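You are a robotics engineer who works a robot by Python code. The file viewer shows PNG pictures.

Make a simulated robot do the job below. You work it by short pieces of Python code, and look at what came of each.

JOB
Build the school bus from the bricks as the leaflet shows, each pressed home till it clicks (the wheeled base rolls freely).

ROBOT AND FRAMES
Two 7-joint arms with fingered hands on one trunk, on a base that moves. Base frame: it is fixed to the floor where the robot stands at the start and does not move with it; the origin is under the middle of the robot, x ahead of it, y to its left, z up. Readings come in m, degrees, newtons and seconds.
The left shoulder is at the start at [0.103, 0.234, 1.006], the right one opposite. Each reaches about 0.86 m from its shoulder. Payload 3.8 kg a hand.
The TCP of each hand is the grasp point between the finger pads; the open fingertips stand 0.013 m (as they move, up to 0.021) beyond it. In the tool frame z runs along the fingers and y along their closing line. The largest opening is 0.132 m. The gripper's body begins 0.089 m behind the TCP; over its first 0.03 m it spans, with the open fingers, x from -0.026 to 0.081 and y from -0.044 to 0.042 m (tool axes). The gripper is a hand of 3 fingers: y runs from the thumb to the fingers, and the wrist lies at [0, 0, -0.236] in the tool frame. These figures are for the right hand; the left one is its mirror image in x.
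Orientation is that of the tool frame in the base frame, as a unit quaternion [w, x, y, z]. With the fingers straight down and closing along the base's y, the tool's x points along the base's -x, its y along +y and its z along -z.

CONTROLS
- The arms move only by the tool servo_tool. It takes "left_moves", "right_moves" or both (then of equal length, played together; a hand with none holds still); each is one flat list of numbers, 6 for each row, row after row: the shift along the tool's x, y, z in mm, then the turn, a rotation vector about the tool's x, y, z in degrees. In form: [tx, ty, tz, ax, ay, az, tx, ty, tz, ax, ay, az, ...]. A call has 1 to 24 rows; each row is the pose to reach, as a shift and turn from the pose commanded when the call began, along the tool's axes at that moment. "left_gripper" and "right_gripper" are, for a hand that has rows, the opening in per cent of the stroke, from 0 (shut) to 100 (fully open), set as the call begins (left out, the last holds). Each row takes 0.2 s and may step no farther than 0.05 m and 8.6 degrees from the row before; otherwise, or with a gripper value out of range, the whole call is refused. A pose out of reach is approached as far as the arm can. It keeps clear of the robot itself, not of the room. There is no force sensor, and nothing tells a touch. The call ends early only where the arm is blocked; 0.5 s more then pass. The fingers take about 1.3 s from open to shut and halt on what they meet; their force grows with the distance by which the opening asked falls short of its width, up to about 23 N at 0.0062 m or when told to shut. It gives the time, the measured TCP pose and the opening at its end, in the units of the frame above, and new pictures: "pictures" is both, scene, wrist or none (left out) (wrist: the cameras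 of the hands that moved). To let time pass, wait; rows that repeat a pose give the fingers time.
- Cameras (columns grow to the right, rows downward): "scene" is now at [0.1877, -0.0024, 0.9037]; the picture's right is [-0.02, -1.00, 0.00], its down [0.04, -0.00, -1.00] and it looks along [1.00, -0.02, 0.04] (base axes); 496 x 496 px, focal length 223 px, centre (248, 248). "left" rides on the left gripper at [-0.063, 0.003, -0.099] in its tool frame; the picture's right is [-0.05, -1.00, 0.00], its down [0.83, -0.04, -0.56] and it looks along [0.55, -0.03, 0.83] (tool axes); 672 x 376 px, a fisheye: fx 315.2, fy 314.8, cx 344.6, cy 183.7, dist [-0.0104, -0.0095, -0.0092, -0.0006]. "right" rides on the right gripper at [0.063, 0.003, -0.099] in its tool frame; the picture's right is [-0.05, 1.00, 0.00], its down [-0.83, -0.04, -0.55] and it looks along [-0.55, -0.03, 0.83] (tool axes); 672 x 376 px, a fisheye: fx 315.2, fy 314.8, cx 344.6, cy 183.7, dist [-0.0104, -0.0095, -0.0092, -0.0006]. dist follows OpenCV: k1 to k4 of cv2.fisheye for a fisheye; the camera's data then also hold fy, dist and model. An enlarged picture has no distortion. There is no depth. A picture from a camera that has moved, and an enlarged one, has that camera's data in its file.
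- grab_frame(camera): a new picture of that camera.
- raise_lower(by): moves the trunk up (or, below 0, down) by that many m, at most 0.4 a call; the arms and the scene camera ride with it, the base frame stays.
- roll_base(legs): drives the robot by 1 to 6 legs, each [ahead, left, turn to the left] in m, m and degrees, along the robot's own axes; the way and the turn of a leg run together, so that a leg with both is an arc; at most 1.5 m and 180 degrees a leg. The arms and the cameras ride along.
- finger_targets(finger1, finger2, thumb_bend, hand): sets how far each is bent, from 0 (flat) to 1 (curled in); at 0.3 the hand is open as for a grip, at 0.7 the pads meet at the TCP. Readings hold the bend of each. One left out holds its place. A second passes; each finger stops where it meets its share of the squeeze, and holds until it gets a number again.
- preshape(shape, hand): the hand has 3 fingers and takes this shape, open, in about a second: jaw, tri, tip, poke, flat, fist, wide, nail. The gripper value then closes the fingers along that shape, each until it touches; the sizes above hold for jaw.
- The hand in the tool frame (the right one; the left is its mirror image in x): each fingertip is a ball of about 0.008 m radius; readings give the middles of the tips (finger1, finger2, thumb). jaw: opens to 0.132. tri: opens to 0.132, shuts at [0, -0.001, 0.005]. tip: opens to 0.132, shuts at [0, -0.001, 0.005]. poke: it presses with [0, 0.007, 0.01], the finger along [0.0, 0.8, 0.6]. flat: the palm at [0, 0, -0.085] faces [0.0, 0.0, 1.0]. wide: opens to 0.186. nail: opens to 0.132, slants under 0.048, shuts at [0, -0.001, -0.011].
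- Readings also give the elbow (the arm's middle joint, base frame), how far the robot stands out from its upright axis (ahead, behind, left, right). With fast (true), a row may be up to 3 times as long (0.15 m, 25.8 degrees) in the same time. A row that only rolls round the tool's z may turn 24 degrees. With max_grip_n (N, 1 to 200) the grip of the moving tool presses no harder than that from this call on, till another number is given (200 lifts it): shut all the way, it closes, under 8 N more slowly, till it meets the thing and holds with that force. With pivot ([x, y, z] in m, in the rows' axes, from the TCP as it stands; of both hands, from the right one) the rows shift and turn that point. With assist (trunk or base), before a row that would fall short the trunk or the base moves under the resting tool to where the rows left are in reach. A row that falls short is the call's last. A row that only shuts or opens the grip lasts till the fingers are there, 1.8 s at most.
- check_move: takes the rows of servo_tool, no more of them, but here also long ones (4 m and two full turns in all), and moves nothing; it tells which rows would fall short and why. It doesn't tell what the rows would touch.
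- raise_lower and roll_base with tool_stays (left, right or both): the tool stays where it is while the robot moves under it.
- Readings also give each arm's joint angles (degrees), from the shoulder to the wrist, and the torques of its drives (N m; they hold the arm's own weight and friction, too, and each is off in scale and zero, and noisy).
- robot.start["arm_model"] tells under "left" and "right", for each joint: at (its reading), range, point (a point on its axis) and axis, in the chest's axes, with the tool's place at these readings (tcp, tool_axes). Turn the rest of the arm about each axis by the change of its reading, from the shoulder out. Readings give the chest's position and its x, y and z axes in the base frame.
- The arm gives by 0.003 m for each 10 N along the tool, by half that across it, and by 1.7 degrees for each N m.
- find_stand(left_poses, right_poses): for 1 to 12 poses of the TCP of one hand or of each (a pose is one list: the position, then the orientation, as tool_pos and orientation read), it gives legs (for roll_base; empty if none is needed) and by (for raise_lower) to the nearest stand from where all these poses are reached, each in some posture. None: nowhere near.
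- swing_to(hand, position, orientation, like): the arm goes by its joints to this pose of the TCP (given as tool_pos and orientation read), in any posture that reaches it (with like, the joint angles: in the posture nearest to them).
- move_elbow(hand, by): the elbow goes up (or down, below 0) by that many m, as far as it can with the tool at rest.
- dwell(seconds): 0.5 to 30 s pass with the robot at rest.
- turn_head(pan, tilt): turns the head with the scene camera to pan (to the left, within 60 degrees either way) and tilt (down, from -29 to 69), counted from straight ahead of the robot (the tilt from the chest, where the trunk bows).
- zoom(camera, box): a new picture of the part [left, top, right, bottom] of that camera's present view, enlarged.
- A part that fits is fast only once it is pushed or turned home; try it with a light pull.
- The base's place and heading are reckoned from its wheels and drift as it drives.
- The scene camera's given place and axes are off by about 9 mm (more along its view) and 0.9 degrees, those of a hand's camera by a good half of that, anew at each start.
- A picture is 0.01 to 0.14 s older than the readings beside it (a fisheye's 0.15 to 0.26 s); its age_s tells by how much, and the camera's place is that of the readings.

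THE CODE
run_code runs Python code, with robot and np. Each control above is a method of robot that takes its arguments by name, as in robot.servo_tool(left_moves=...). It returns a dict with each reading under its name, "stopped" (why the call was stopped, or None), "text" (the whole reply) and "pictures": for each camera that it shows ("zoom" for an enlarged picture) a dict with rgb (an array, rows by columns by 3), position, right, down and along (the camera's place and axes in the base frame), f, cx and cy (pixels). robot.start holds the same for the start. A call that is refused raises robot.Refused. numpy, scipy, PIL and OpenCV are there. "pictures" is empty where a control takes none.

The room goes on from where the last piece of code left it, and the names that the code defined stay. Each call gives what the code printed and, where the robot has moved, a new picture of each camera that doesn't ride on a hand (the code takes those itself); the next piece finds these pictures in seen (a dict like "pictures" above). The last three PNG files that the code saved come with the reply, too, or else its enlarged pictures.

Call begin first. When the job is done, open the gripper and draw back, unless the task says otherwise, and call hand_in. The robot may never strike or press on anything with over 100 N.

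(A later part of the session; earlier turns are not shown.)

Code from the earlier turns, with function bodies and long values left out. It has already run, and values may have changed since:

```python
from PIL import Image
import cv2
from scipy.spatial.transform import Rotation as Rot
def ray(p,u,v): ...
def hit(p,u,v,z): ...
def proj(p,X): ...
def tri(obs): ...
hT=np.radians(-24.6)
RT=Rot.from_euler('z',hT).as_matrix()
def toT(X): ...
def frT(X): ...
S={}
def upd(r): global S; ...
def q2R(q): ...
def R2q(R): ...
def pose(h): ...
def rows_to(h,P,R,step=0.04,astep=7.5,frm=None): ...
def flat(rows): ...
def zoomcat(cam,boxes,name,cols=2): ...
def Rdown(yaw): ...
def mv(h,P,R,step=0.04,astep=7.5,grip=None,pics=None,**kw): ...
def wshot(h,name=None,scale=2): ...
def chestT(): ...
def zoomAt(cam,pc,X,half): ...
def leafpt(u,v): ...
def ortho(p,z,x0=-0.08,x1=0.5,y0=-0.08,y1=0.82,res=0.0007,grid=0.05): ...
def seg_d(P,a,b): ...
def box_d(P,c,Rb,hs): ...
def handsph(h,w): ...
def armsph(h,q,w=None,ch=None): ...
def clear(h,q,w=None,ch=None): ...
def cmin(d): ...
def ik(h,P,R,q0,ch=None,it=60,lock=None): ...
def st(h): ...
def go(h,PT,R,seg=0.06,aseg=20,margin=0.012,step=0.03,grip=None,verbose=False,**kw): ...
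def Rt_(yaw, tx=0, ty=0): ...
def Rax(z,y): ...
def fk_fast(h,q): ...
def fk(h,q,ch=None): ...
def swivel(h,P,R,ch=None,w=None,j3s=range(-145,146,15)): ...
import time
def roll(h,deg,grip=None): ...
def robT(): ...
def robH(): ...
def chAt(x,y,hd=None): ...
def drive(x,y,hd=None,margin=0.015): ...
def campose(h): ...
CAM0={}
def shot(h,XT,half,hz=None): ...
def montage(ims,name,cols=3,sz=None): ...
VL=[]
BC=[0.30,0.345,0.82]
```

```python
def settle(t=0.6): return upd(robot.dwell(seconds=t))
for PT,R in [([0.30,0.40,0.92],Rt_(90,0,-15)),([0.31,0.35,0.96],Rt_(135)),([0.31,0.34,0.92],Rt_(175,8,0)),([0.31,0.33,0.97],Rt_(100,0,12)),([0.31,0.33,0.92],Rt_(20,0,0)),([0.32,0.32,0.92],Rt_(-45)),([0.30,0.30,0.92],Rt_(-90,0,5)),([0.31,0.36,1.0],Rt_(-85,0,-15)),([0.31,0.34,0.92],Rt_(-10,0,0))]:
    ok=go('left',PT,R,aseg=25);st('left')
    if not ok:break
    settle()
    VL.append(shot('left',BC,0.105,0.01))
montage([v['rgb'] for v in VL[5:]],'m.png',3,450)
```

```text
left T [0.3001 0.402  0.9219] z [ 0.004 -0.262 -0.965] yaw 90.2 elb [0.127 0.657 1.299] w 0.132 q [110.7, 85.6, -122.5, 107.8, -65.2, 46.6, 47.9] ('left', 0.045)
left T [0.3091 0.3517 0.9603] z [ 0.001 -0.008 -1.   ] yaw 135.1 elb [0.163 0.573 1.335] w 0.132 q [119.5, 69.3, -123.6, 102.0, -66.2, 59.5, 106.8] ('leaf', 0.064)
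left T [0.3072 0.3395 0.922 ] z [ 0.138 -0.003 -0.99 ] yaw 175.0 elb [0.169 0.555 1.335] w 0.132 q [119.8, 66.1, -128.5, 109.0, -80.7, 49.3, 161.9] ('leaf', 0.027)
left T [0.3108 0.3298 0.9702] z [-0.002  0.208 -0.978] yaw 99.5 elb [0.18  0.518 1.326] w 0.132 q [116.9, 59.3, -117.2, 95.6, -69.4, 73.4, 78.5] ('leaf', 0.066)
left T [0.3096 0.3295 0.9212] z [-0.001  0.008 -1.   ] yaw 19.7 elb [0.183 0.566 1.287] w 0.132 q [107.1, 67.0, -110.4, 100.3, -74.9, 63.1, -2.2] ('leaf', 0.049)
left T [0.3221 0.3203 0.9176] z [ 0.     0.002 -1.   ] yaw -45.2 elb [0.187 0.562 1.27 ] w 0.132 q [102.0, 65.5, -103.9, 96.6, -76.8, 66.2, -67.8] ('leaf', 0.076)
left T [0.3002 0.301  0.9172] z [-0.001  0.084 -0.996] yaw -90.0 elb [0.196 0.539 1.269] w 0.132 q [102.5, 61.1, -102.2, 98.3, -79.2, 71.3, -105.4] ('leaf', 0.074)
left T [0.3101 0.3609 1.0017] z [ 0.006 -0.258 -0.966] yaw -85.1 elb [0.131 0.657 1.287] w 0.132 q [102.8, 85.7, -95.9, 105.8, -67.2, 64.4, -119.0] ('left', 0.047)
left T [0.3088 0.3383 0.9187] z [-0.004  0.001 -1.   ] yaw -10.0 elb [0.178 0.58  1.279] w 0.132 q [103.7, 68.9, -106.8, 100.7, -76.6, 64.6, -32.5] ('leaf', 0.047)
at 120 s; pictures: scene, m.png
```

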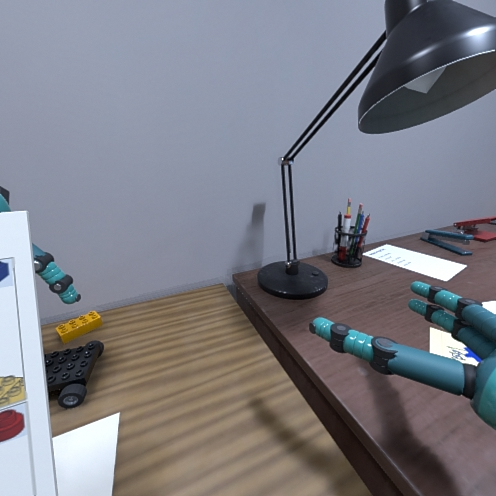

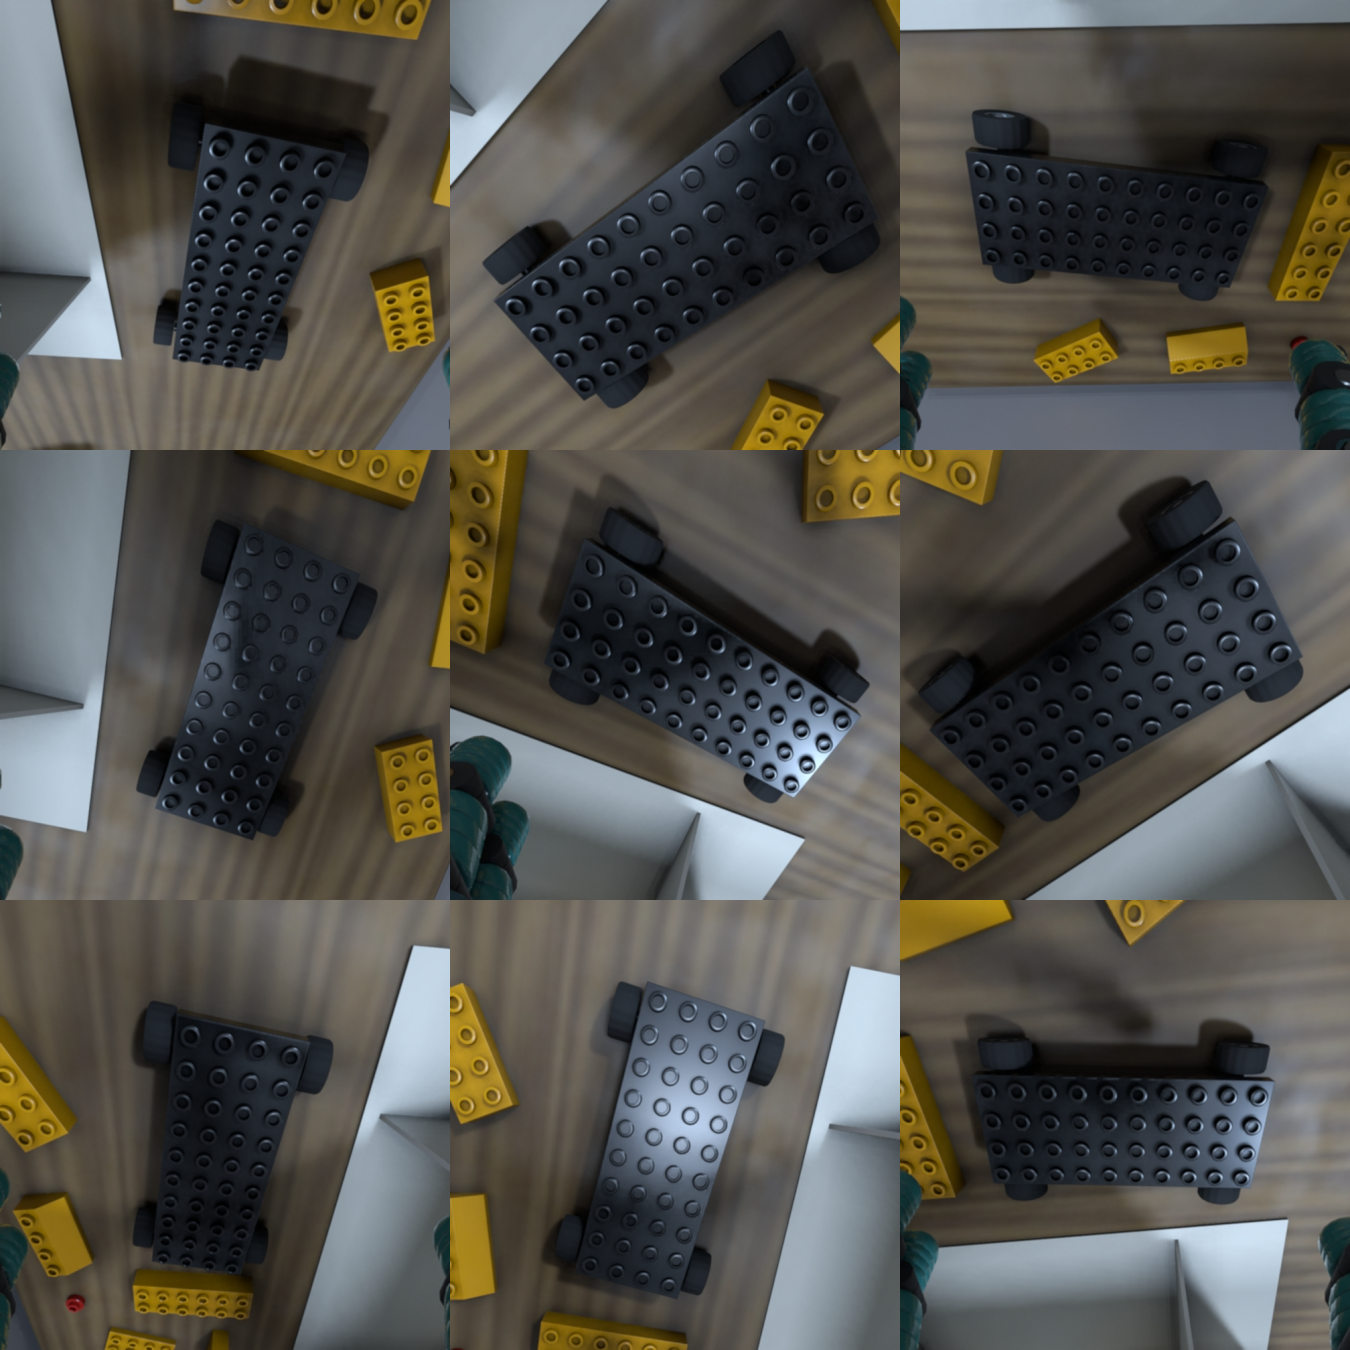

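```python
from scipy.optimize import least_squares
C=[dict(FL=(77,153),FR=(451,233),NR=(413,372),NL=(69,305)),dict(FL=(86,169),FR=(448,241),NR=(407,367),NL=(86,312)),dict(FL=(73,147),FR=(450,224),NR=(393,338),NL=(88,289)),dict(FL=(184,12),FR=(449,373),NR=(312,451),NL=(28,153)),dict(NL=(202,87),FL=(364,105),FR=(305,427),NR=(194,418)),
dict(NL=(205,124),FL=(344,153),FR=(261,371),NR=(174,359)),dict(NL=(357,66),FL=(427,218),FR=(134,401),NR=(46,300)),dict(NR=(67,150),NL=(367,184),FL=(329,287),FR=(83,264)),dict(NL=(244,76),FL=(361,122),FR=(253,389),NR=(156,357)),dict(FL=(135,88),FR=(410,264),NR=(343,347),NL=(96,214)),dict(FR=(329,69),NR=(403,208),NL=(118,367),FL=(31,281)),dict(FR=(177,110),NR=(307,138),NL=(241,372),FL=(152,363)),dict(FR=(197,82),NR=(314,120),NL=(229,398),FL=(127,372)),dict(FL=(77,174),FR=(373,178),NR=(353,287),NL=(94,284))]
# all poses below are 4x4 in the table frame
def H(t=(0,0,0),R=None):
    M=np.eye(4);M[:3,3]=t
    if R is not None:M[:3,:3]=R
    return M
def D6(x): return H(x[:3],Rot.from_rotvec(x[3:6]).as_matrix())
def to6(M): return np.r_[M[:3,3],Rot.from_matrix(M[:3,:3]).as_rotvec()]
def Hz(x,y,z,yaw): return H([x,y,z],Rot.from_euler('z',yaw,degrees=True).as_matrix())
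inv=np.linalg.inv
def camnom(p):
    R=Rot.from_matrix(RT.T@np.array([p['right'],p['down'],p['along']]).T).as_matrix();return H(toT(p['position']),R)
def ap(M,X): return X@M[:3,:3].T+M[:3,3]
def pin(p,Xc): return np.stack([p['f']*Xc[:,0]/Xc[:,2]+p['cx'],p['f']*Xc[:,1]/Xc[:,2]+p['cy']],1)
def res(x):
    out=[];B=Hz(*x[6:10]);s=x[10]
    loc=dict(FL=(5,-2),FR=(-5,-2),NR=(-5,2),NL=(5,2))
    for i,(v,c) in enumerate(zip(VL,C)):
        M=inv(camnom(v)@D6(x[:6]))@B;sc=672/(500 if i<5 else 450)
        X=np.array([[loc[k][0]*s,loc[k][1]*s,0] for k in c]);out.append((pin(v,ap(M,X))-np.array(list(c.values()))*sc).ravel())
    return np.concatenate(out)
f=least_squares(res,[0,0,0,0,0,0,0.3,0.34,0.82,82,0.016],x_scale=[.001]*3+[.01]*3+[.001]*3+[1,.0001])
print(f.x[:3],np.degrees(f.x[3:6]),f.x[6:10],f.x[10]*1000,f.fun.std());print(f.fun.reshape(14,-1).round(1))
DEL={'left':D6(f.x[:6]),'right':np.eye(4),'scene':np.eye(4)}
```

```text
[ 0.0024 -0.0055 -0.0039] [ 0.4352 -0.248  -0.5469] [ 0.3071  0.3435  0.8101 82.4167] 15.953105188999654 2.527346820922705
[[ 0.8  1.6  2.6 -1.1 -5.7 -0.1  1.8  4.1]
 [-1.2  2.6  0.1  4.5 -5.8  1.8 -0.4  0.3]
 [-1.  -0.7 -0.4 -0.9 -1.7 -1.6  2.4 -2.9]
 [-2.4 -1.3  4.   0.1  2.1  2.7  1.5  0.1]
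 [-2.   2.5 -0.5  4.4  1.7  2.2  1.   1.4]
 [-2.3 -0.3 -0.2  0.5 -1.8 -1.2 -1.5 -0.9]
 [-3.6 -0.8 -0.  -2.3  2.2 -1.9 -1.4 -1. ]
 [ 1.9  2.3  1.6  2.   1.2 -0.2  3.6 -0. ]
 [ 2.4 -4.4  1.7  3.5  4.5  2.5  2.2  2.3]
 [ 0.6 -2.9  2.3 -2.4  1.9 -2.7 -1.5 -2.8]
 [ 6.3  1.8 -0.7 -2.1  2.8  1.3  0.2 -1.1]
 [-1.5 -1.5  4.  -0.2  0.2 -1.2  0.7 -7.2]
 [-1.3 -1.2  0.1 -0.2 -2.  -1.2 -2.1 -2.4]
 [-9.2  1.3 -1.9  3.  -6.7  0.7 -0.6 -1.3]]
at 120 s; pictures: none, as the robot has not moved
```

```python
from scipy.ndimage import map_coordinates,gaussian_filter
PITCH=0.016;G=dict(rs=0.0048,ri=0.0031,hs=0.0036,gap=0.0001,hb=0.0192,hp=0.0064)
def line(a,b,sp=0.002,trim=0.0008):
    a=np.array(a,float);b=np.array(b,float);L=np.linalg.norm(b-a);n=max(2,int(L/sp));t=np.linspace(trim/L,1-trim/L,n)
    return a+t[:,None]*(b-a),np.tile((b-a)/L,(n,1))
def circ(c,r,n=16):
    t=np.arange(n)*2*np.pi/n;return np.array(c)+r*np.stack([np.cos(t),np.sin(t),0*t],1),np.stack([-np.sin(t),np.cos(t),0*t],1)
def model(kind):
    g=G;E=[];planes=None;cyl=[]
    dims=dict(base=(10,4,0.0),b26=(6,2,g['hb']),b24=(4,2,g['hb']),slope=(4,2,g['hb']),b12=(2,1,g['hb']),win6=(6,1,2*g['hb']),win4=(4,1,2*g['hb']),roof=(8,4,g['hp']),red=(1,1,g['hp']))
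    nx,ny,h=dims[kind];a=nx*PITCH/2-g['gap'];b=ny*PITCH/2-g['gap'];z0=-0.0064 if kind=='base' else 0
    studs=[((i-(nx-1)/2)*PITCH,(j-(ny-1)/2)*PITCH) for i in range(nx) for j in range(ny)]
    planes=[([1,0,0],a),([-1,0,0],a),([0,1,0],b),([0,-1,0],b),([0,0,1],h),([0,0,-1],-z0)]
    if kind=='red':
        rr=g.get('rr',0.0078);E+=[(*circ([0,0,h],rr,32),0),(*circ([0,0,0],rr,32),0)];planes=None;cyl.append((0,0,0,h,rr))
    else:
        if kind=='slope':   # studs on +y, falls toward -y
            hl=g.get('hl',0.0036);prof=[(b,0),(b,h),(0,h),(-b,hl),(-b,0)];studs=[s for s in studs if s[1]>0]
            n=np.array([0,-(h-hl),b]);n/=np.linalg.norm(n);planes.append((n,n@[0,0,h]))
        else: prof=[(b,z0),(b,h),(-b,h),(-b,z0)]
        for i,(y,z) in enumerate(prof):
            y2,z2=prof[(i+1)%len(prof)]
            if not(kind=='base' and z<0): E.append((*line([-a,y,z],[a,y,z]),0))
            if not(kind=='base' and z<0 and z2<0):
                for x in(-a,a): E.append((*line([x,y,z],[x,y2,z2]),0))
    for (x,y) in studs:
        E.append((*circ([x,y,h+g['hs']],g['rs']),1));E.append((*circ([x,y,h+g['hs']],g['ri'],12),2));cyl.append((x,y,h,h+g['hs'],g['rs']))
    return dict(kind=kind,X=np.vstack([e[0] for e in E]),T=np.vstack([e[1] for e in E]),ty=np.concatenate([np.full(len(e[0]),e[2]) for e in E]),planes=None if planes is None else (np.array([p[0] for p in planes],float),np.array([p[1] for p in planes])),cyl=np.array(cyl),studs=np.array(studs),h=h,a=a,b=b)
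MOD={k:model(k) for k in('base','b26','b24','slope','b12','win6','win4','roof','red')}
def occluded(Xc,scene,caps=()):
    # Xc points in camera frame; scene: list of (model, cam<-obj)
    occ=np.zeros(len(Xc),bool);eps=0.00015
    for m,M in scene:
        Mi=inv(M);o=Mi[:3,3];P=ap(Mi,Xc);d=P-o
        if m['planes'] is not None:
            N,c=m['planes'];den=d@N.T;num=(c-eps)-N@o
            with np.errstate(divide='ignore',invalid='ignore'): t=num/den
            t0=np.where(den<0,t,-np.inf).max(1);t1=np.where(den>0,t,np.inf).min(1)
            occ|=(np.maximum(t0,0)<np.minimum(t1,1))
        cy=m['cyl']
        ta=(cy[None,:,2]+eps-o[2])/d[:,2:3];tb=(cy[None,:,3]-eps-o[2])/d[:,2:3]
        t0=np.clip(np.minimum(ta,tb),0,None);t1=np.clip(np.maximum(ta,tb),None,1)
        oc=o[:2]-cy[:,:2];tc=-(d[:,:2]@oc.T)/((d[:,:2]**2).sum(1)[:,None]+1e-12);tc=np.minimum(np.maximum(tc,t0),t1)
        dist=np.hypot(oc[None,:,0]+tc*d[:,0:1],oc[None,:,1]+tc*d[:,1:2])
        occ|=((t0<t1)&(dist<cy[None,:,4]-eps)).any(1)
    for c,r_ in caps:
        t=np.clip((Xc@c)/(Xc**2).sum(1),0,1);occ|=np.linalg.norm(Xc*t[:,None]-c,axis=1)<r_
    return occ
def prep(p):
    if 'sm' not in p:
        im=p['rgb'].astype(np.float32);im=np.log(im+25)*60
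        p['sm']=gaussian_filter(im,(0.9,0.9,0))
    return p['sm']
def sample(im,uv):
    return cv2.remap(im,(uv[...,0]-0.5).astype(np.float32),(uv[...,1]-0.5).astype(np.float32),cv2.INTER_LINEAR,borderMode=cv2.BORDER_REPLICATE)
def visible(p,m,M,scene=None,caps=(),types=(0,1,2)):
    Xc=ap(M,m['X']);uv=pin(p,Xc);Hh,W=p['rgb'].shape[:2]
    ok=(Xc[:,2]>0.02)&(uv[:,0]>4)&(uv[:,0]<W-4)&(uv[:,1]>4)&(uv[:,1]<Hh-4)&np.isin(m['ty'],types)
    idx=np.where(ok)[0]
    if len(idx): idx=idx[~occluded(Xc[idx],[(m,M)]+list(scene or []),caps)]
    if 'mask' in p and len(idx): idx=idx[~p['mask'][uv[idx,1].astype(int),uv[idx,0].astype(int)]]
    return idx
def search(p,m,M,rng,scene=None,caps=(),types=(0,1,2)):
    idx=visible(p,m,M,scene,caps,types)
    if len(idx)==0: return None
    X=m['X'][idx];uv=pin(p,ap(M,X));t=pin(p,ap(M,X+1e-4*m['T'][idx]))-uv;tl=np.linalg.norm(t,axis=1);t/=tl[:,None]+1e-12;n=np.stack([-t[:,1],t[:,0]],1)
    s=np.arange(-rng-1,rng+1.01,0.5);im=prep(p);pr=0
    for k in(-1.5,0,1.5): pr=pr+sample(im,uv[:,None,:]+s[None,:,None]*n[:,None,:]+k*t[:,None,:])/3
    g=np.linalg.norm(pr[:,2:]-pr[:,:-2],axis=2);s=s[1:-1]
    pk=np.zeros_like(g,bool);pk[:,1:-1]=(g[:,1:-1]>=g[:,:-2])&(g[:,1:-1]>g[:,2:])
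    sc=np.where(pk,np.sqrt(g)*np.exp(-0.5*(s/(0.8*rng))**2),0);j=sc.argmax(1);ii=np.arange(len(j));j=np.clip(j,1,len(s)-2)
    a,b,c=g[ii,j-1],g[ii,j],g[ii,j+1];off=s[j]+0.5*np.clip(0.5*(a-c)/(a-2*b+c-1e-9),-1,1)
    w=np.clip((b-0.6)/4,0,1)**0.5*(sc.max(1)>0)
    k=w>0
    return dict(X=X[k],n=n[k],d=((uv+off[:,None]*n)*n).sum(1)[k],w=w[k],ty=m['ty'][idx][k],nall=len(idx))
def eres(p,c,M): return ((pin(p,ap(M,c['X']))*c['n']).sum(1)-c['d'])
def fit(items,x0,rngs=(12,8,5,3,2,2),prior=None,xs=None,types=(0,1,2),verbose=False):
    # items: list of (picture, model, fn x-> cam<-obj, fn x-> occluders, caps)
    x=np.array(x0,float)
    for rg in rngs:
        cs=[search(p,m,fn(x),rg,oc(x) if oc else None,caps,types) for p,m,fn,oc,caps in items]
        def r_(x):
            o=[c['w']*eres(it[0],c,it[2](x)) for it,c in zip(items,cs) if c is not None]
            if prior:o.append(prior(x))
            return np.concatenate(o)
        f=least_squares(r_,x,loss='cauchy',f_scale=max(0.6,rg/4),x_scale=xs if xs is not None else 'jac',max_nfev=15);x=f.x
    q=[(int((np.abs(eres(it[0],c,it[2](x)))<1).sum()),c['nall']) if c is not None else None for it,c in zip(items,cs)]
    return x,q
def draw(p,lst,scale=1.5,caps=(),gain=1.0):
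    im=cv2.resize(np.clip(p['rgb'].astype(np.float32)*gain,0,255).astype(np.uint8),None,fx=scale,fy=scale,interpolation=cv2.INTER_CUBIC)
    cols=[(255,0,0),(0,255,0),(0,255,255),(255,0,255),(255,255,255),(80,140,255)]
    for k,(m,M) in enumerate(lst):
        idx=visible(p,m,M,[o for j,o in enumerate(lst) if j!=k],caps)
        for u,v in pin(p,ap(M,m['X'][idx]))*scale: cv2.circle(im,(int((u-.5)*8),int((v-.5)*8)),8,cols[k%6],-1,cv2.LINE_AA,3)
    return im
def cam(p): return camnom(p)@DEL[p['h']]
B0=Hz(*f.x[6:10]);MB=[]
for i,v in enumerate(VL):
    c=C[i];sc=672/(500 if i<5 else 450);loc=dict(FL=(5,-2),FR=(-5,-2),NR=(-5,2),NL=(5,2))
    X=np.array([[loc[k][0]*PITCH,loc[k][1]*PITCH,0] for k in c]);M0=inv(cam(v))@B0
    x=least_squares(lambda x:np.r_[(pin(v,ap(M0@D6(x),X))-np.array(list(c.values()))*sc).ravel(),x[3:]*200],np.zeros(6)).x
    x,q=fit([(v,MOD['base'],lambda x:M0@D6(x),None,())],x,rngs=(4,3,2,2,2));MB.append(M0@D6(x));print(i,x[:3]*1000,np.degrees(x[3:]),q)
Image.fromarray(draw(VL[3],[(MOD['base'],MB[3])],2,gain=1.5)).save('a.png')
Image.fromarray(draw(VL[6],[(MOD['base'],MB[6])],2,gain=1.8)).save('b.png')
```

```text
0 [ 0.2049  0.2454 -0.8734] [ 0.2146  0.5106 -0.2314] [(875, 1347)]
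1 [ 0.0137 -0.2089 -0.7605] [ 0.7469 -1.2659  0.1578] [(792, 1346)]
2 [-0.4083 -0.1702  2.631 ] [-0.5262 -0.4395 -0.291 ] [(1099, 1346)]
3 [ 0.0377  0.4029 -0.3066] [ 0.1723 -1.3467 -0.4534] [(702, 1349)]
4 [ 1.078  -0.0641  0.0604] [ 0.3937 -1.5742 -0.2102] [(790, 1348)]
5 [ 0.7588 -0.0876  1.7819] [ 0.6104 -0.2385 -0.3569] [(1018, 1338)]
6 [ 0.3146 -0.1017  2.6583] [ 0.9344  0.1221 -0.3804] [(1011, 1347)]
7 [-0.8688  0.4912 -0.2577] [ 1.7771 -1.0822  0.5023] [(757, 1346)]
8 [-0.19    1.0164 -1.1915] [-0.2799 -1.9135 -0.1579] [(884, 1344)]
9 [-0.3267  1.2364  0.1088] [ 0.112  -1.4508 -0.3544] [(824, 1346)]
10 [-0.2431 -0.5636  1.4873] [-1.0324 -0.3644 -0.4245] [(1073, 1347)]
11 [-0.0916  0.2047  1.3608] [-0.1051  0.4785 -0.256 ] [(832, 1344)]
12 [0.4288 0.3627 0.0556] [-0.0806  1.861  -0.1521] [(923, 1344)]
13 [-1.4817  0.5568 -2.9396] [ 2.4919 -0.7347  0.0562] [(701, 1346)]
at 120 s; pictures: a.png, b.png
```

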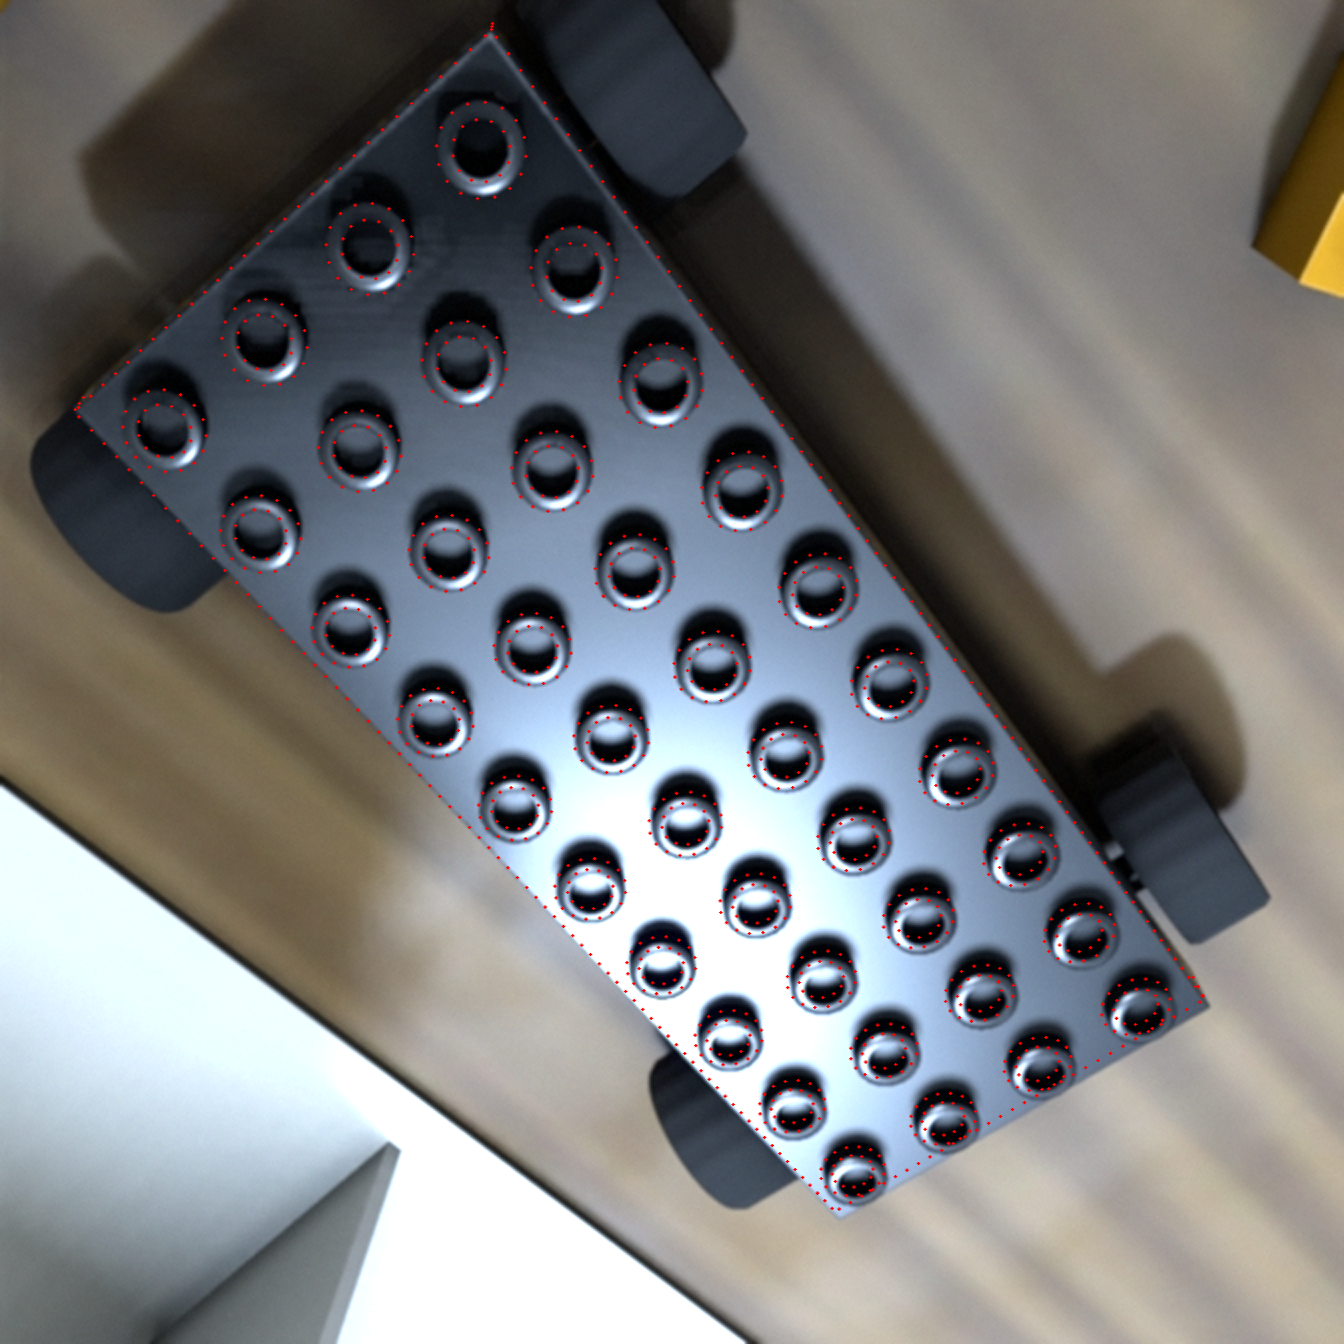

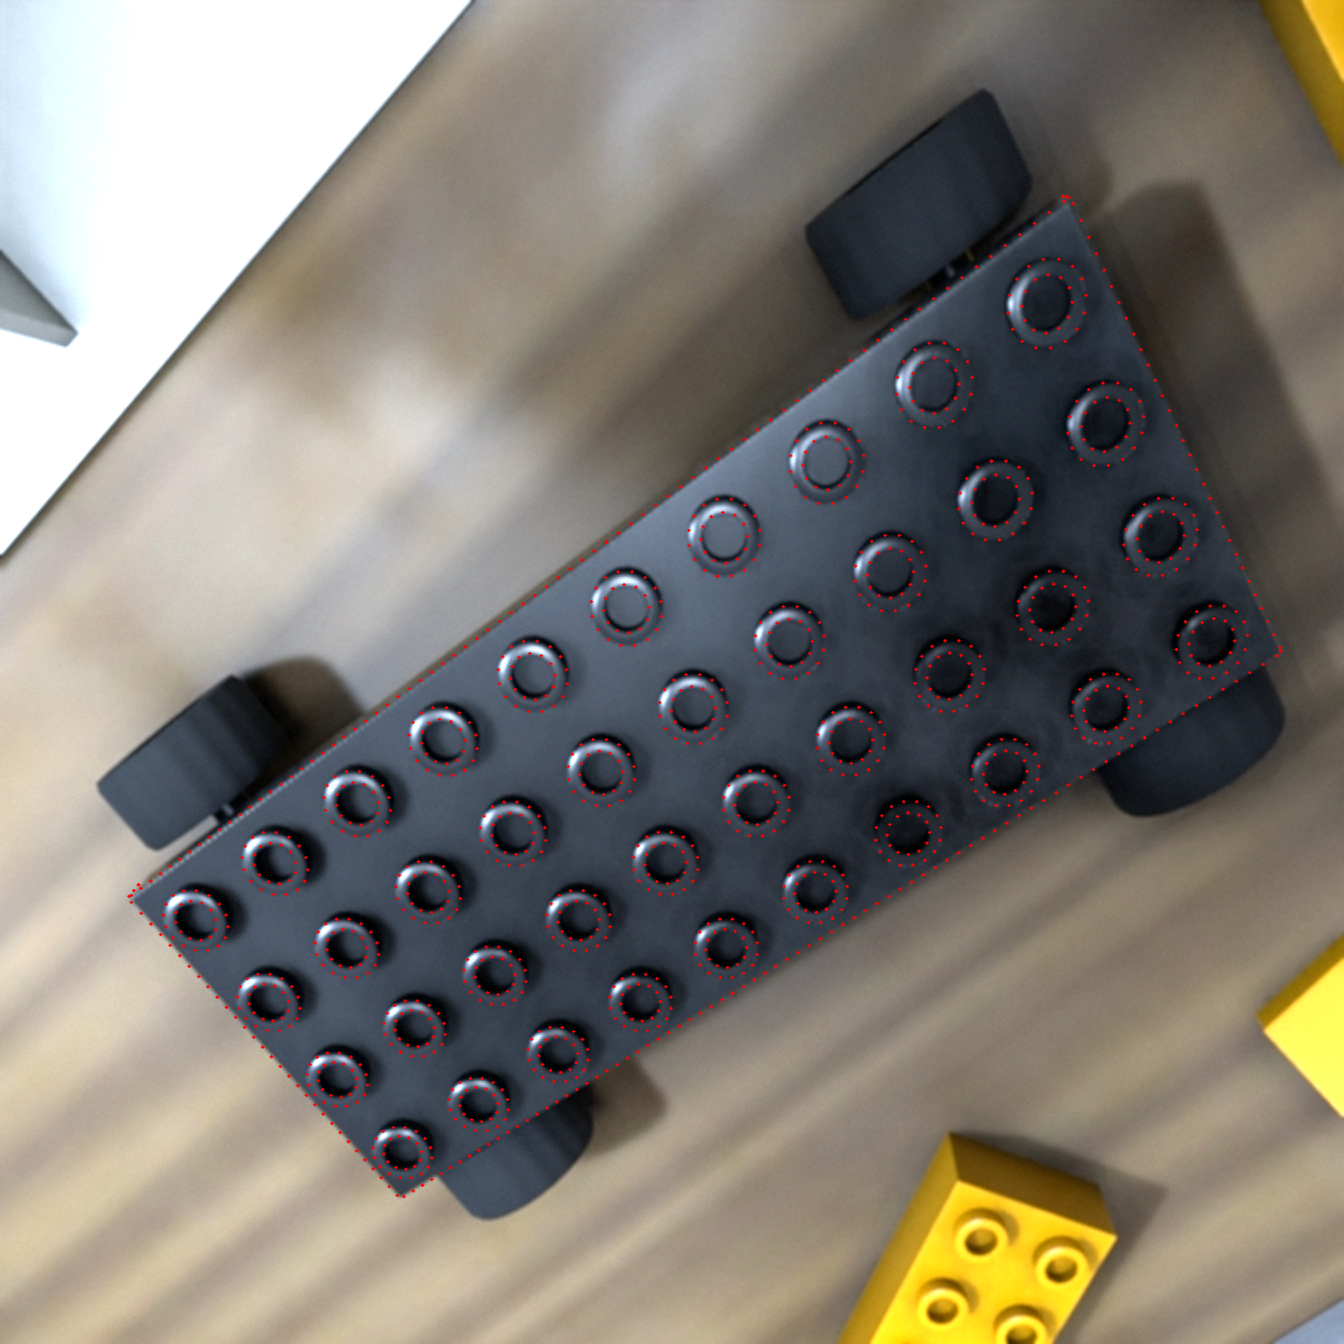

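```python
V26=[]
for PT,R in [([0.32,0.40,0.89],Rt_(-90)),([0.33,0.46,0.88],Rt_(0,-5,0))]:
    ok=go('left',PT,R,aseg=25);st('left');settle()
    V26.append(shot('left',[0.317,0.475,0.795],0.052,0.012))
    if len(V26)==1: zz=shot('left',[0.33,0.475,0.80],0.02,0.012)
montage([v['rgb'] for v in V26],'m.png',2)
Image.fromarray(cv2.resize(zz['rgb'],None,fx=1.5,fy=1.5)).save('a.png')
```

```text
left T [0.3202 0.4002 0.8912] z [ 0.003  0.001 -1.   ] yaw -90.3 elb [0.166 0.621 1.258] w 0.132 q [96.8, 75.9, -104.8, 101.2, -80.8, 62.9, -118.8] ('back', 0.068)
left T [0.33   0.4596 0.8802] z [-0.093 -0.006 -0.996] yaw -0.2 elb [0.157 0.637 1.259] w 0.132 q [96.2, 79.0, -109.8, 93.2, -71.2, 63.4, -44.4] ('back', 0.043)
at 129 s; pictures: scene, m.png, a.png
```

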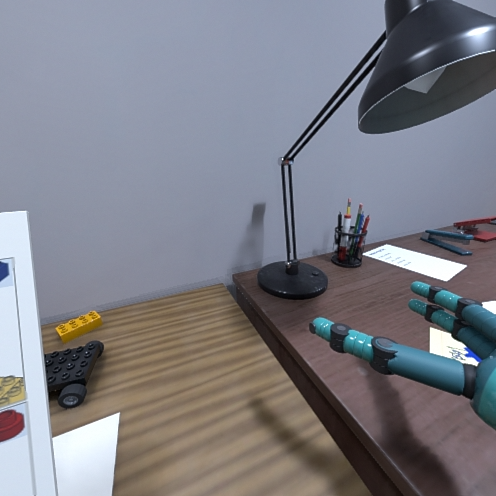

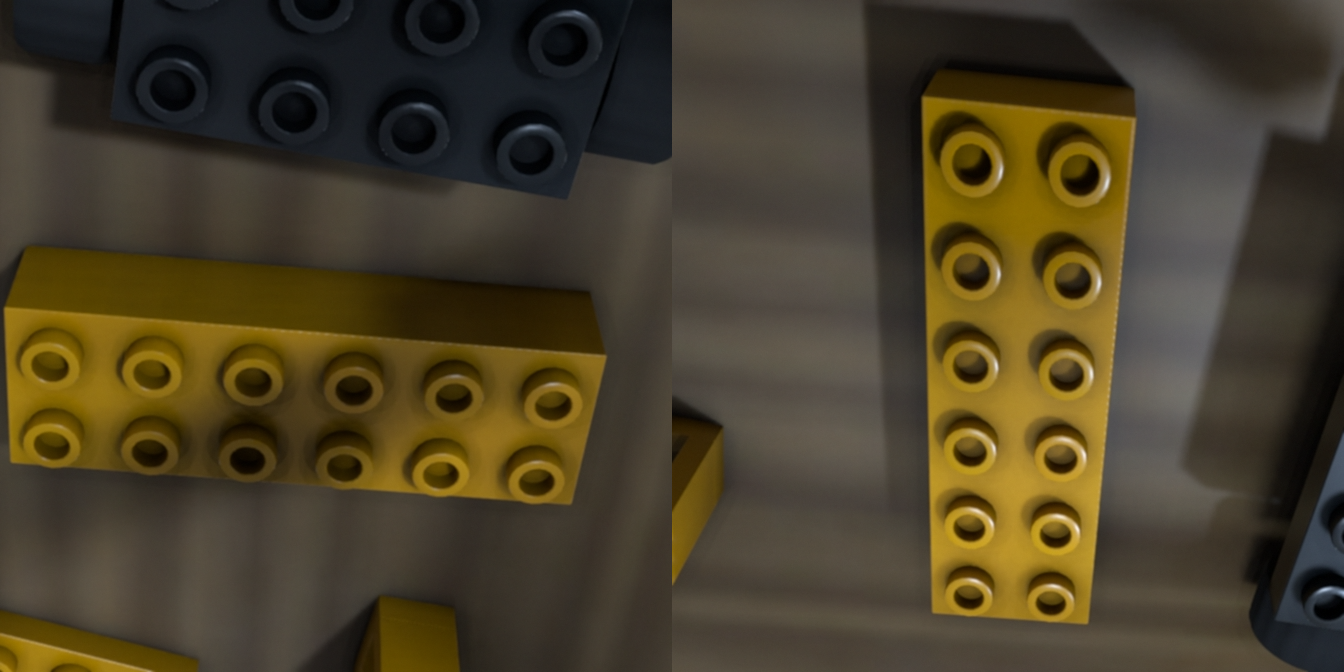

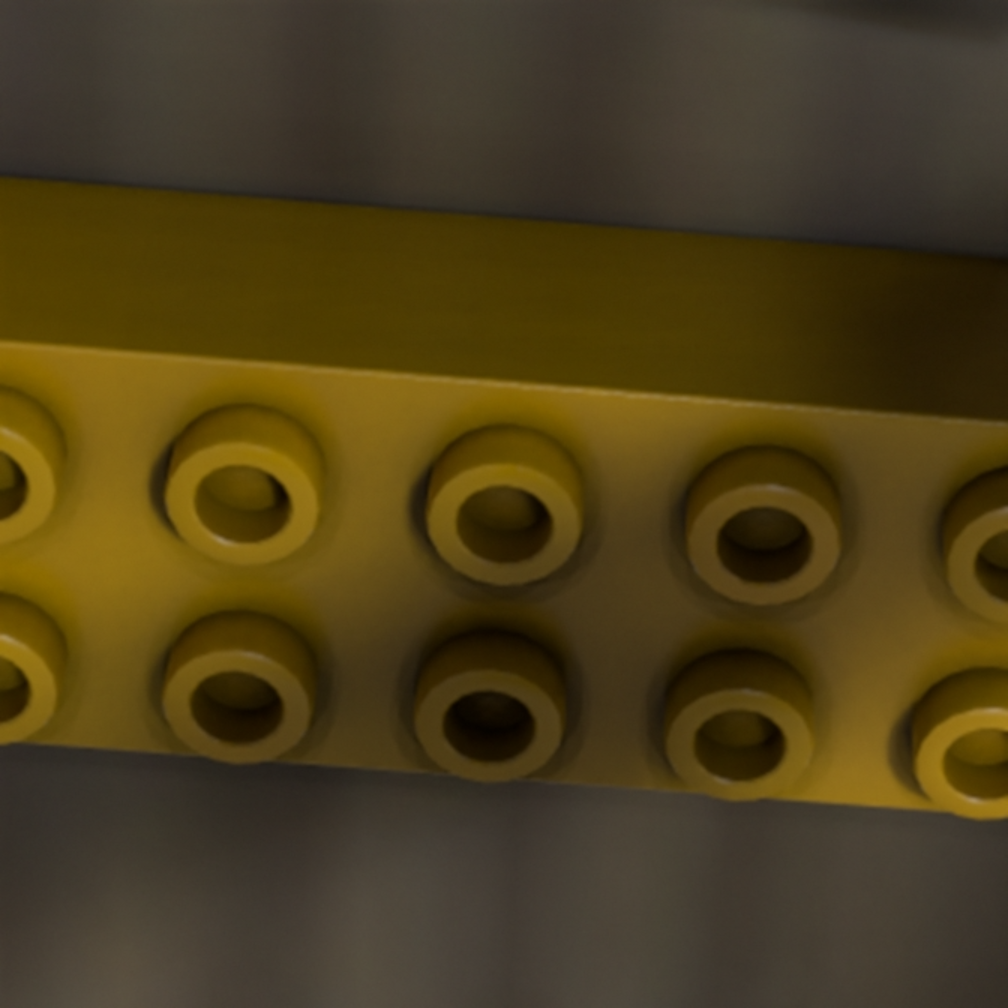

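```python
G.update(rs=0.0047,ri=0.00295,hs=0.0045)
MOD={k:model(k) for k in MOD}
def hitT(p,u,v,z):
    M=cam(p);d=M[:3,:3]@[(u-p['cx'])/p['f'],(v-p['cy'])/p['f'],1];return M[:3,3]+d*(z-M[2,3])/d[2]
def triT(obs):
    A=np.zeros((3,3));b=np.zeros(3)
    for p,u,v in obs:
        M=cam(p);d=M[:3,:3]@[(u-p['cx'])/p['f'],(v-p['cy'])/p['f'],1];d/=np.linalg.norm(d);N=np.eye(3)-np.outer(d,d);A+=N;b+=N@M[:3,3]
    return np.linalg.solve(A,b)
cs=[triT([(V26[0],*a),(V26[1],*b)]) for a,b in [((5,307),(463,117)),((606,355),(416,624)),((573,504),(260,613)),((11,463),(250,96)),((24,247),(462,89))]]
print(np.array(cs))
c=np.mean(cs[:4],0);d=cs[0]-cs[1];X0=Hz(c[0],c[1],c[2]-0.0192,np.degrees(np.arctan2(d[1],d[0])))
ims=[]
for v in V26+[zz]:
    M0=inv(cam(v))@X0
    x,q=fit([(v,MOD['b26'],lambda x:M0@D6(x),None,())],np.zeros(6),rngs=(16,12,8,8,5,5,3,3,2,2),prior=lambda x:x[3:]*300);print(x[:3]*1000,np.degrees(x[3:]),q)
    ims.append(draw(v,[(MOD['b26'],M0@D6(x))],1.1,gain=1.3))
    c_=search(v,MOD['b26'],M0@D6(x),3);e=eres(v,c_,M0@D6(x));print([np.median(np.abs(e[c_['ty']==t])).round(2) for t in(0,1,2)])
montage(ims[:2],'m.png',2);Image.fromarray(ims[2]).save('a.png')
```

```text
[[0.3699 0.4576 0.7996]
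 [0.2744 0.4608 0.7992]
 [0.2749 0.4926 0.7985]
 [0.371  0.489  0.7996]
 [0.3702 0.4575 0.7816]]
[-0.5263  0.5876 -0.0049] [-0.0391 -0.3047 -0.0623] [(389, 520)]
[np.float64(1.17), np.float64(0.4), np.float64(0.41)]
[ 0.8351 -0.3798 -0.4976] [ 0.5142 -0.0029 -0.1808] [(479, 497)]
[np.float64(0.23), np.float64(0.43), np.float64(0.26)]
[-0.4039  2.4301 -2.2112] [ 0.2476 -0.4362 -0.1057] [(177, 312)]
[np.float64(0.28), np.float64(1.1), np.float64(1.16)]
at 129 s; pictures: m.png, a.png
```

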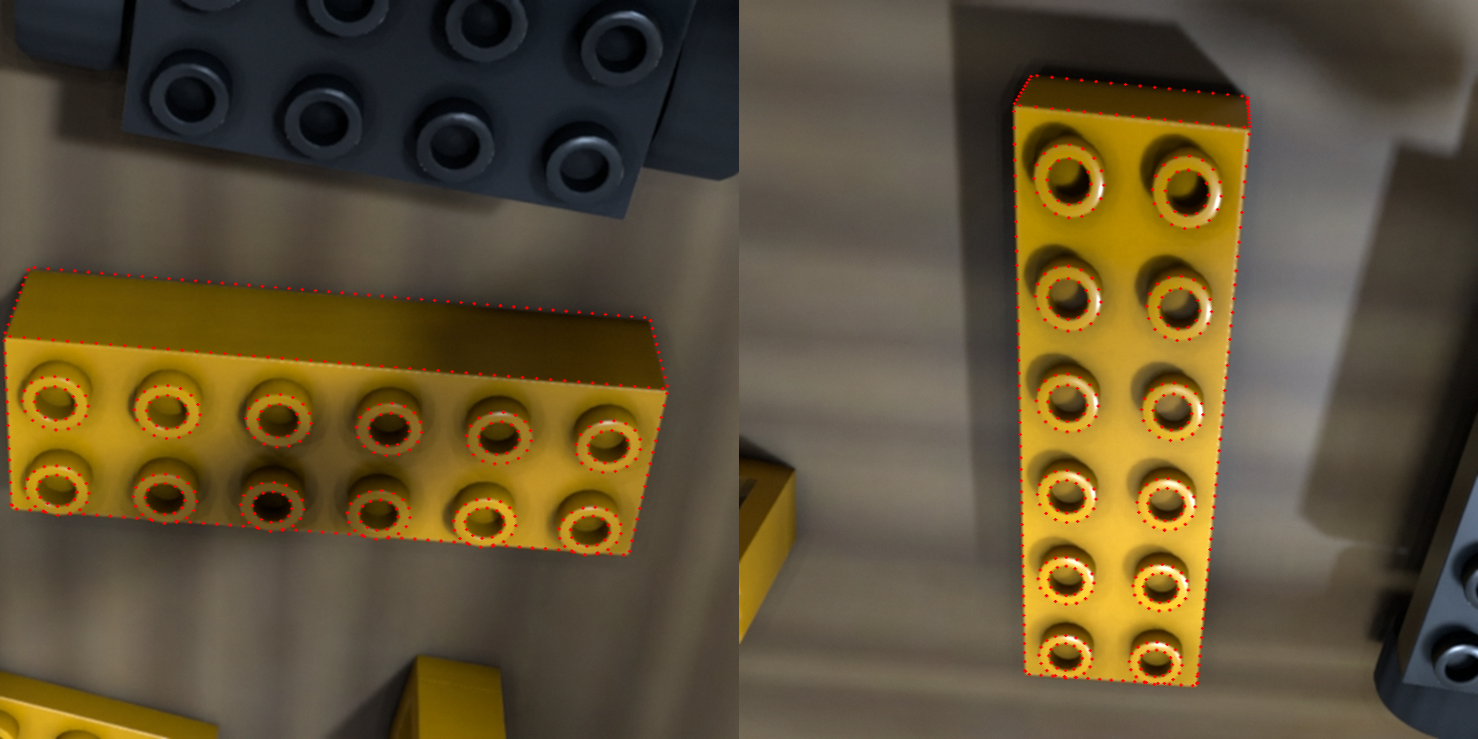

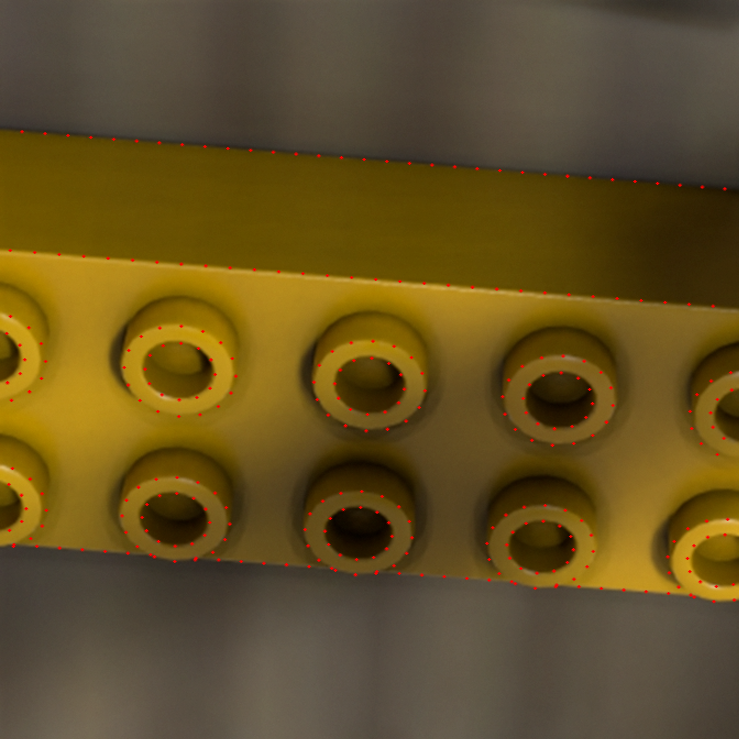

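```python
def fit6(p,m,M0,x0=None,rngs=(8,6,4,4,3,3,2,2),rw=200,tw=0,oc=None,caps=(),types=(0,1,2)):
    x,q=fit([(p,m,lambda x:M0@D6(x),(lambda x:oc) if oc else None,caps)],np.zeros(6) if x0 is None else x0,rngs=rngs,prior=lambda x:np.r_[x[3:]*rw,x[:3]*tw],types=types,xs=[.001]*3+[.01]*3)
    return M0@D6(x),x,q[0]
t=time.time();MB=[]
for i,v in enumerate(VL):
    c=C[i];sc=672/(500 if i<5 else 450);loc=dict(FL=(5,-2),FR=(-5,-2),NR=(-5,2),NL=(5,2))
    X=np.array([[loc[k][0]*PITCH,loc[k][1]*PITCH,0] for k in c]);M0=inv(cam(v))@B0
    x=least_squares(lambda x:np.r_[(pin(v,ap(M0@D6(x),X))-np.array(list(c.values()))*sc).ravel(),x[3:]*1000],np.zeros(6)).x
    M,x,q=fit6(v,MOD['base'],M0,x,rngs=(4,4,3,3,3,2,2,2,2,2));MB.append(M);print(i,x[:3]*1000,np.degrees(x[3:]),q)
print(time.time()-t)
```

```text
0 [ 0.6029 -0.1773  0.5913] [-0.4477 -0.3961 -0.3769] (1117, 1347)
1 [-0.3459 -0.2702  0.7134] [-0.2687 -0.4582 -0.2677] (1191, 1346)
2 [-0.4193 -0.199   2.0429] [-0.3876 -0.4625 -0.3525] (1201, 1346)
3 [0.1163 0.2192 0.4458] [-0.1766 -0.3518 -0.3512] (1066, 1345)
4 [0.863  0.0483 0.9899] [ 0.2773 -0.3808 -0.3026] (1136, 1345)
5 [ 0.6985 -0.065   0.9784] [ 0.3772 -0.1609 -0.3832] (1105, 1333)
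6 [ 0.3058 -0.0955  2.1136] [ 0.7094  0.0717 -0.4141] (1099, 1347)
7 [-0.4141  0.6213  2.3905] [ 0.2244  0.4641 -0.391 ] (1257, 1346)
8 [-0.373   1.198   0.6502] [ 0.1956 -0.5468 -0.2658] (1124, 1344)
9 [-0.455   0.9358  1.2407] [-0.1743 -0.3032 -0.3348] (1168, 1346)
10 [-0.2855 -0.5027  0.6752] [-0.4864 -0.3432 -0.4017] (1209, 1347)
11 [-0.2984 -0.0278  1.9605] [ 3.6489 -0.1524 -0.1195] (721, 1336)
12 [ 0.3845  0.3213 -0.4864] [ 0.2254  2.1034 -0.2014] (902, 1344)
13 [-1.0241 -0.2371  1.1454] [-0.3733 -0.3453 -0.3246] (1214, 1346)
2.738367795944214
at 129 s; pictures: none, as the robot has not moved
```

```python
def tcpH(P,R): return H(toT(P),RT.T@R)
NOM={'left':None,'right':None}
Ms=[inv(tcpH(*v['tcp']))@camnom(v) for v in VL]
NOM['left']=H(np.mean([m[:3,3] for m in Ms],0),Rot.from_matrix([m[:3,:3] for m in Ms]).mean().as_matrix());print(NOM['left'],np.std([m[:3,3] for m in Ms],0))
def fkH(h,q,ch=None):
    _,tcp,Rt,_=fk(h,q,ch);return tcpH(tcp,Rt)
srcs=dict(cam=lambda v:camnom(v),tcp=lambda v:tcpH(*v['tcp'])@NOM['left'],fk=lambda v:fkH('left',v['q'])@NOM['left'])
good=[i for i in range(14) if i not in(11,12)]
def handeye(src,good):
    def r_(x):
        B=Hz(*x[6:10]);o=[]
        for i in good:
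            E=to6(inv(B)@src(VL[i])@D6(x[:6])@MB[i]);o.append(np.r_[E[:3]*1000,E[3:]*400])
        return np.concatenate(o)
    return least_squares(r_,[0,0,0,0,0,0,0.307,0.343,0.81,82.4],x_scale=[.001]*3+[.01]*3+[.001]*3+[1])
for n,s_ in srcs.items():
    f=handeye(s_,good);e=f.fun.reshape(-1,6);print(n,f.x[:3]*1000,np.degrees(f.x[3:6]),f.x[6:],'rms mm',e[:,:3].std(0),'deg',np.degrees(e[:,3:].std(0)/400))
    if n!='tcp':print(e[:,:3].round(2).T)
```

```text
[[-0.0516  0.8304  0.5548 -0.0626]
 [-0.9987 -0.0431 -0.0285  0.0035]
 [ 0.0002 -0.5555  0.8315 -0.0983]
 [ 0.      0.      0.      1.    ]] [0.0011 0.0006 0.0009]
cam [ 2.0281 -7.9455 -2.4439] [ 0.0482 -0.3123  0.0794] [ 0.3069  0.3434  0.8093 81.526 ] rms mm [0.3859 0.5131 0.5578] deg [0.1003 0.1436 0.0423]
[[ 0.11 -0.21 -0.29  0.18  0.84  0.08  0.39 -0.06 -0.15 -0.29  0.18 -0.78]
 [ 0.49 -0.25 -0.08  0.49 -0.05 -0.19 -0.68 -0.07  0.85  0.72 -0.85 -0.37]
 [-0.57 -0.47  0.74 -0.46 -0.15  0.09  0.85  1.09 -0.54 -0.08 -0.42 -0.09]]
tcp [ 2.8842 -7.3762 -2.971 ] [ 0.0599 -0.6641  0.5862] [ 0.3063  0.3432  0.8103 80.922 ] rms mm [0.6178 0.6414 0.6338] deg [0.0988 0.1547 0.0659]
fk [ 2.393  -6.8137 -4.4503] [-0.069  -0.4064  0.1562] [ 0.3076  0.3426  0.8128 81.4191] rms mm [0.4046 0.8175 3.6885] deg [0.3569 0.1987 0.0347]
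[[-0.1   0.55 -0.03 -0.42 -0.02 -0.11  0.74 -0.19 -0.1  -0.28  0.6  -0.65]
 [-2.31  0.85  0.15  0.08 -0.35 -0.13  0.4  -0.36  0.89  0.04 -0.09  0.85]
 [11.39 -1.58 -0.78 -0.11 -0.17 -1.25 -3.16 -0.06 -3.79  1.51 -0.78 -1.22]]
at 129 s; pictures: none, as the robot has not moved
```

```python
NOM['left'][:3,3]=[-0.0628,0.0032,-0.0987]
def avgH(Ms,w=None): return H(np.average([m[:3,3] for m in Ms],0,w),Rot.from_matrix([m[:3,:3] for m in Ms]).mean(w).as_matrix())
def toolOf(v): return avgH([tcpH(*v['tcp']),camnom(v)@inv(NOM[v['h']])],[0.4,0.6])
def cam(p):
    if p.get('h') in('left','right') and NOM[p['h']] is not None: return toolOf(p)@NOM[p['h']]@DEL[p['h']]
    return camnom(p)@DEL[p.get('h','scene')]
for rep in range(2):
    f=handeye(lambda v:toolOf(v)@NOM['left'],good if rep==0 else range(14));e=f.fun.reshape(-1,6);print(f.x[:3]*1000,np.degrees(f.x[3:6]),f.x[6:],'rms mm',e[:,:3].std(0),'deg',np.degrees(e[:,3:].std(0)/400))
    DEL['left']=D6(f.x[:6]);B0=Hz(*f.x[6:10])
    if rep==0:
      for i,v in enumerate(VL):
        M,x,q=fit6(v,MOD['base'],inv(cam(v))@B0,rngs=(4,4,3,3,3,2,2,2,2,2),rw=1000);MB[i]=M;print(i,x[:3]*1000,np.degrees(x[3:]),q)
print(np.sqrt(np.diag(inv(f.jac.T@f.jac)))*f.fun.std())
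print(NOM['left']@DEL['left'])
r=upd(robot.servo_tool(left_moves=[0,0,-30,0,0,0],left_gripper=25));settle(1.2)
def camT(h): return NOM[h]@DEL[h]
def shotTool(h,X,half):
    P,R=pose(h);return shot(h,toT(P+R@np.array(X)),half,half*0.5)
z=shotTool('left',[0,0,0],0.04)
im=cv2.resize(z['rgb'],None,fx=1.5,fy=1.5)
for tp in z['tips']:
    c=ap(inv(camT('left')),tp[None]);u,v=pin(z,c)[0]*1.5;cv2.circle(im,(int(u),int(v)),int(1.5*z['f']*0.008/c[0,2]),(255,0,0),1)
Image.fromarray(im).save('a.png');print(z['tips'],S['left_width'])
```

```text
[ 2.2495 -7.753  -2.4789] [ 0.0529 -0.4531  0.2822] [ 0.3066  0.3433  0.8097 81.2842] rms mm [0.3802 0.4036 0.4744] deg [0.0947 0.1451 0.0417]
0 [ 0.5419  0.379  -0.2921] [-0.0139 -0.0085 -0.0102] (1116, 1347)
1 [-0.2659  0.0607 -0.4792] [ 0.0059 -0.0676  0.0708] (1191, 1346)
2 [-0.2973 -0.5452  0.3114] [-0.023  -0.017   0.0294] (1200, 1346)
3 [ 0.1545  0.4518 -0.0564] [-0.158   0.0993  0.0046] (1071, 1345)
4 [ 0.2215  0.2406 -0.3769] [-0.0008 -0.0243 -0.0081] (1130, 1345)
5 [-0.0638 -0.2053  0.0182] [-0.0145  0.1485  0.0322] (1106, 1333)
6 [ 0.4509 -0.3507  1.0481] [ 0.0247  0.0183 -0.0502] (1101, 1347)
7 [-0.1016  0.0481  0.8302] [-0.0151  0.0085 -0.0527] (1259, 1346)
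8 [0.183  0.2042 0.0285] [ 0.0009 -0.2878  0.02  ] (1124, 1344)
9 [-0.1745  0.4796 -0.1067] [0.0009 0.0546 0.0092] (1163, 1346)
10 [ 0.3066 -0.8852 -0.609 ] [ 0.0017 -0.2892 -0.0265] (1204, 1347)
11 [-0.5058 -0.4332  1.042 ] [-1.9116 -0.9759 -0.0379] (754, 1336)
12 [ 0.4811 -0.0478  1.1978] [-0.0098 -0.0073  0.0038] (1035, 1344)
13 [-0.9097  0.1538 -0.2149] [-0.0006 -0.025  -0.0027] (1217, 1346)
[ 2.4506 -7.7961 -2.0423] [ 0.0922 -0.6106  0.783 ] [ 0.3067  0.3433  0.8094 80.7853] rms mm [0.4316 0.4232 0.596 ] deg [0.4372 0.2814 0.0386]
[0.0009 0.002  0.0028 0.0011 0.0046 0.0065 0.0005 0.0005 0.0034 0.4533]
[[-0.0344  0.8319  0.5539 -0.0705]
 [-0.9994 -0.0294 -0.0178  0.0011]
 [ 0.0015 -0.5542  0.8324 -0.0961]
 [ 0.      0.      0.      1.    ]]
[[-0.0126  0.0252  0.0061]
 [ 0.0125  0.0257  0.0057]
 [ 0.0005 -0.0324  0.0056]] 0.0381
at 131 s; pictures: scene, a.png
```

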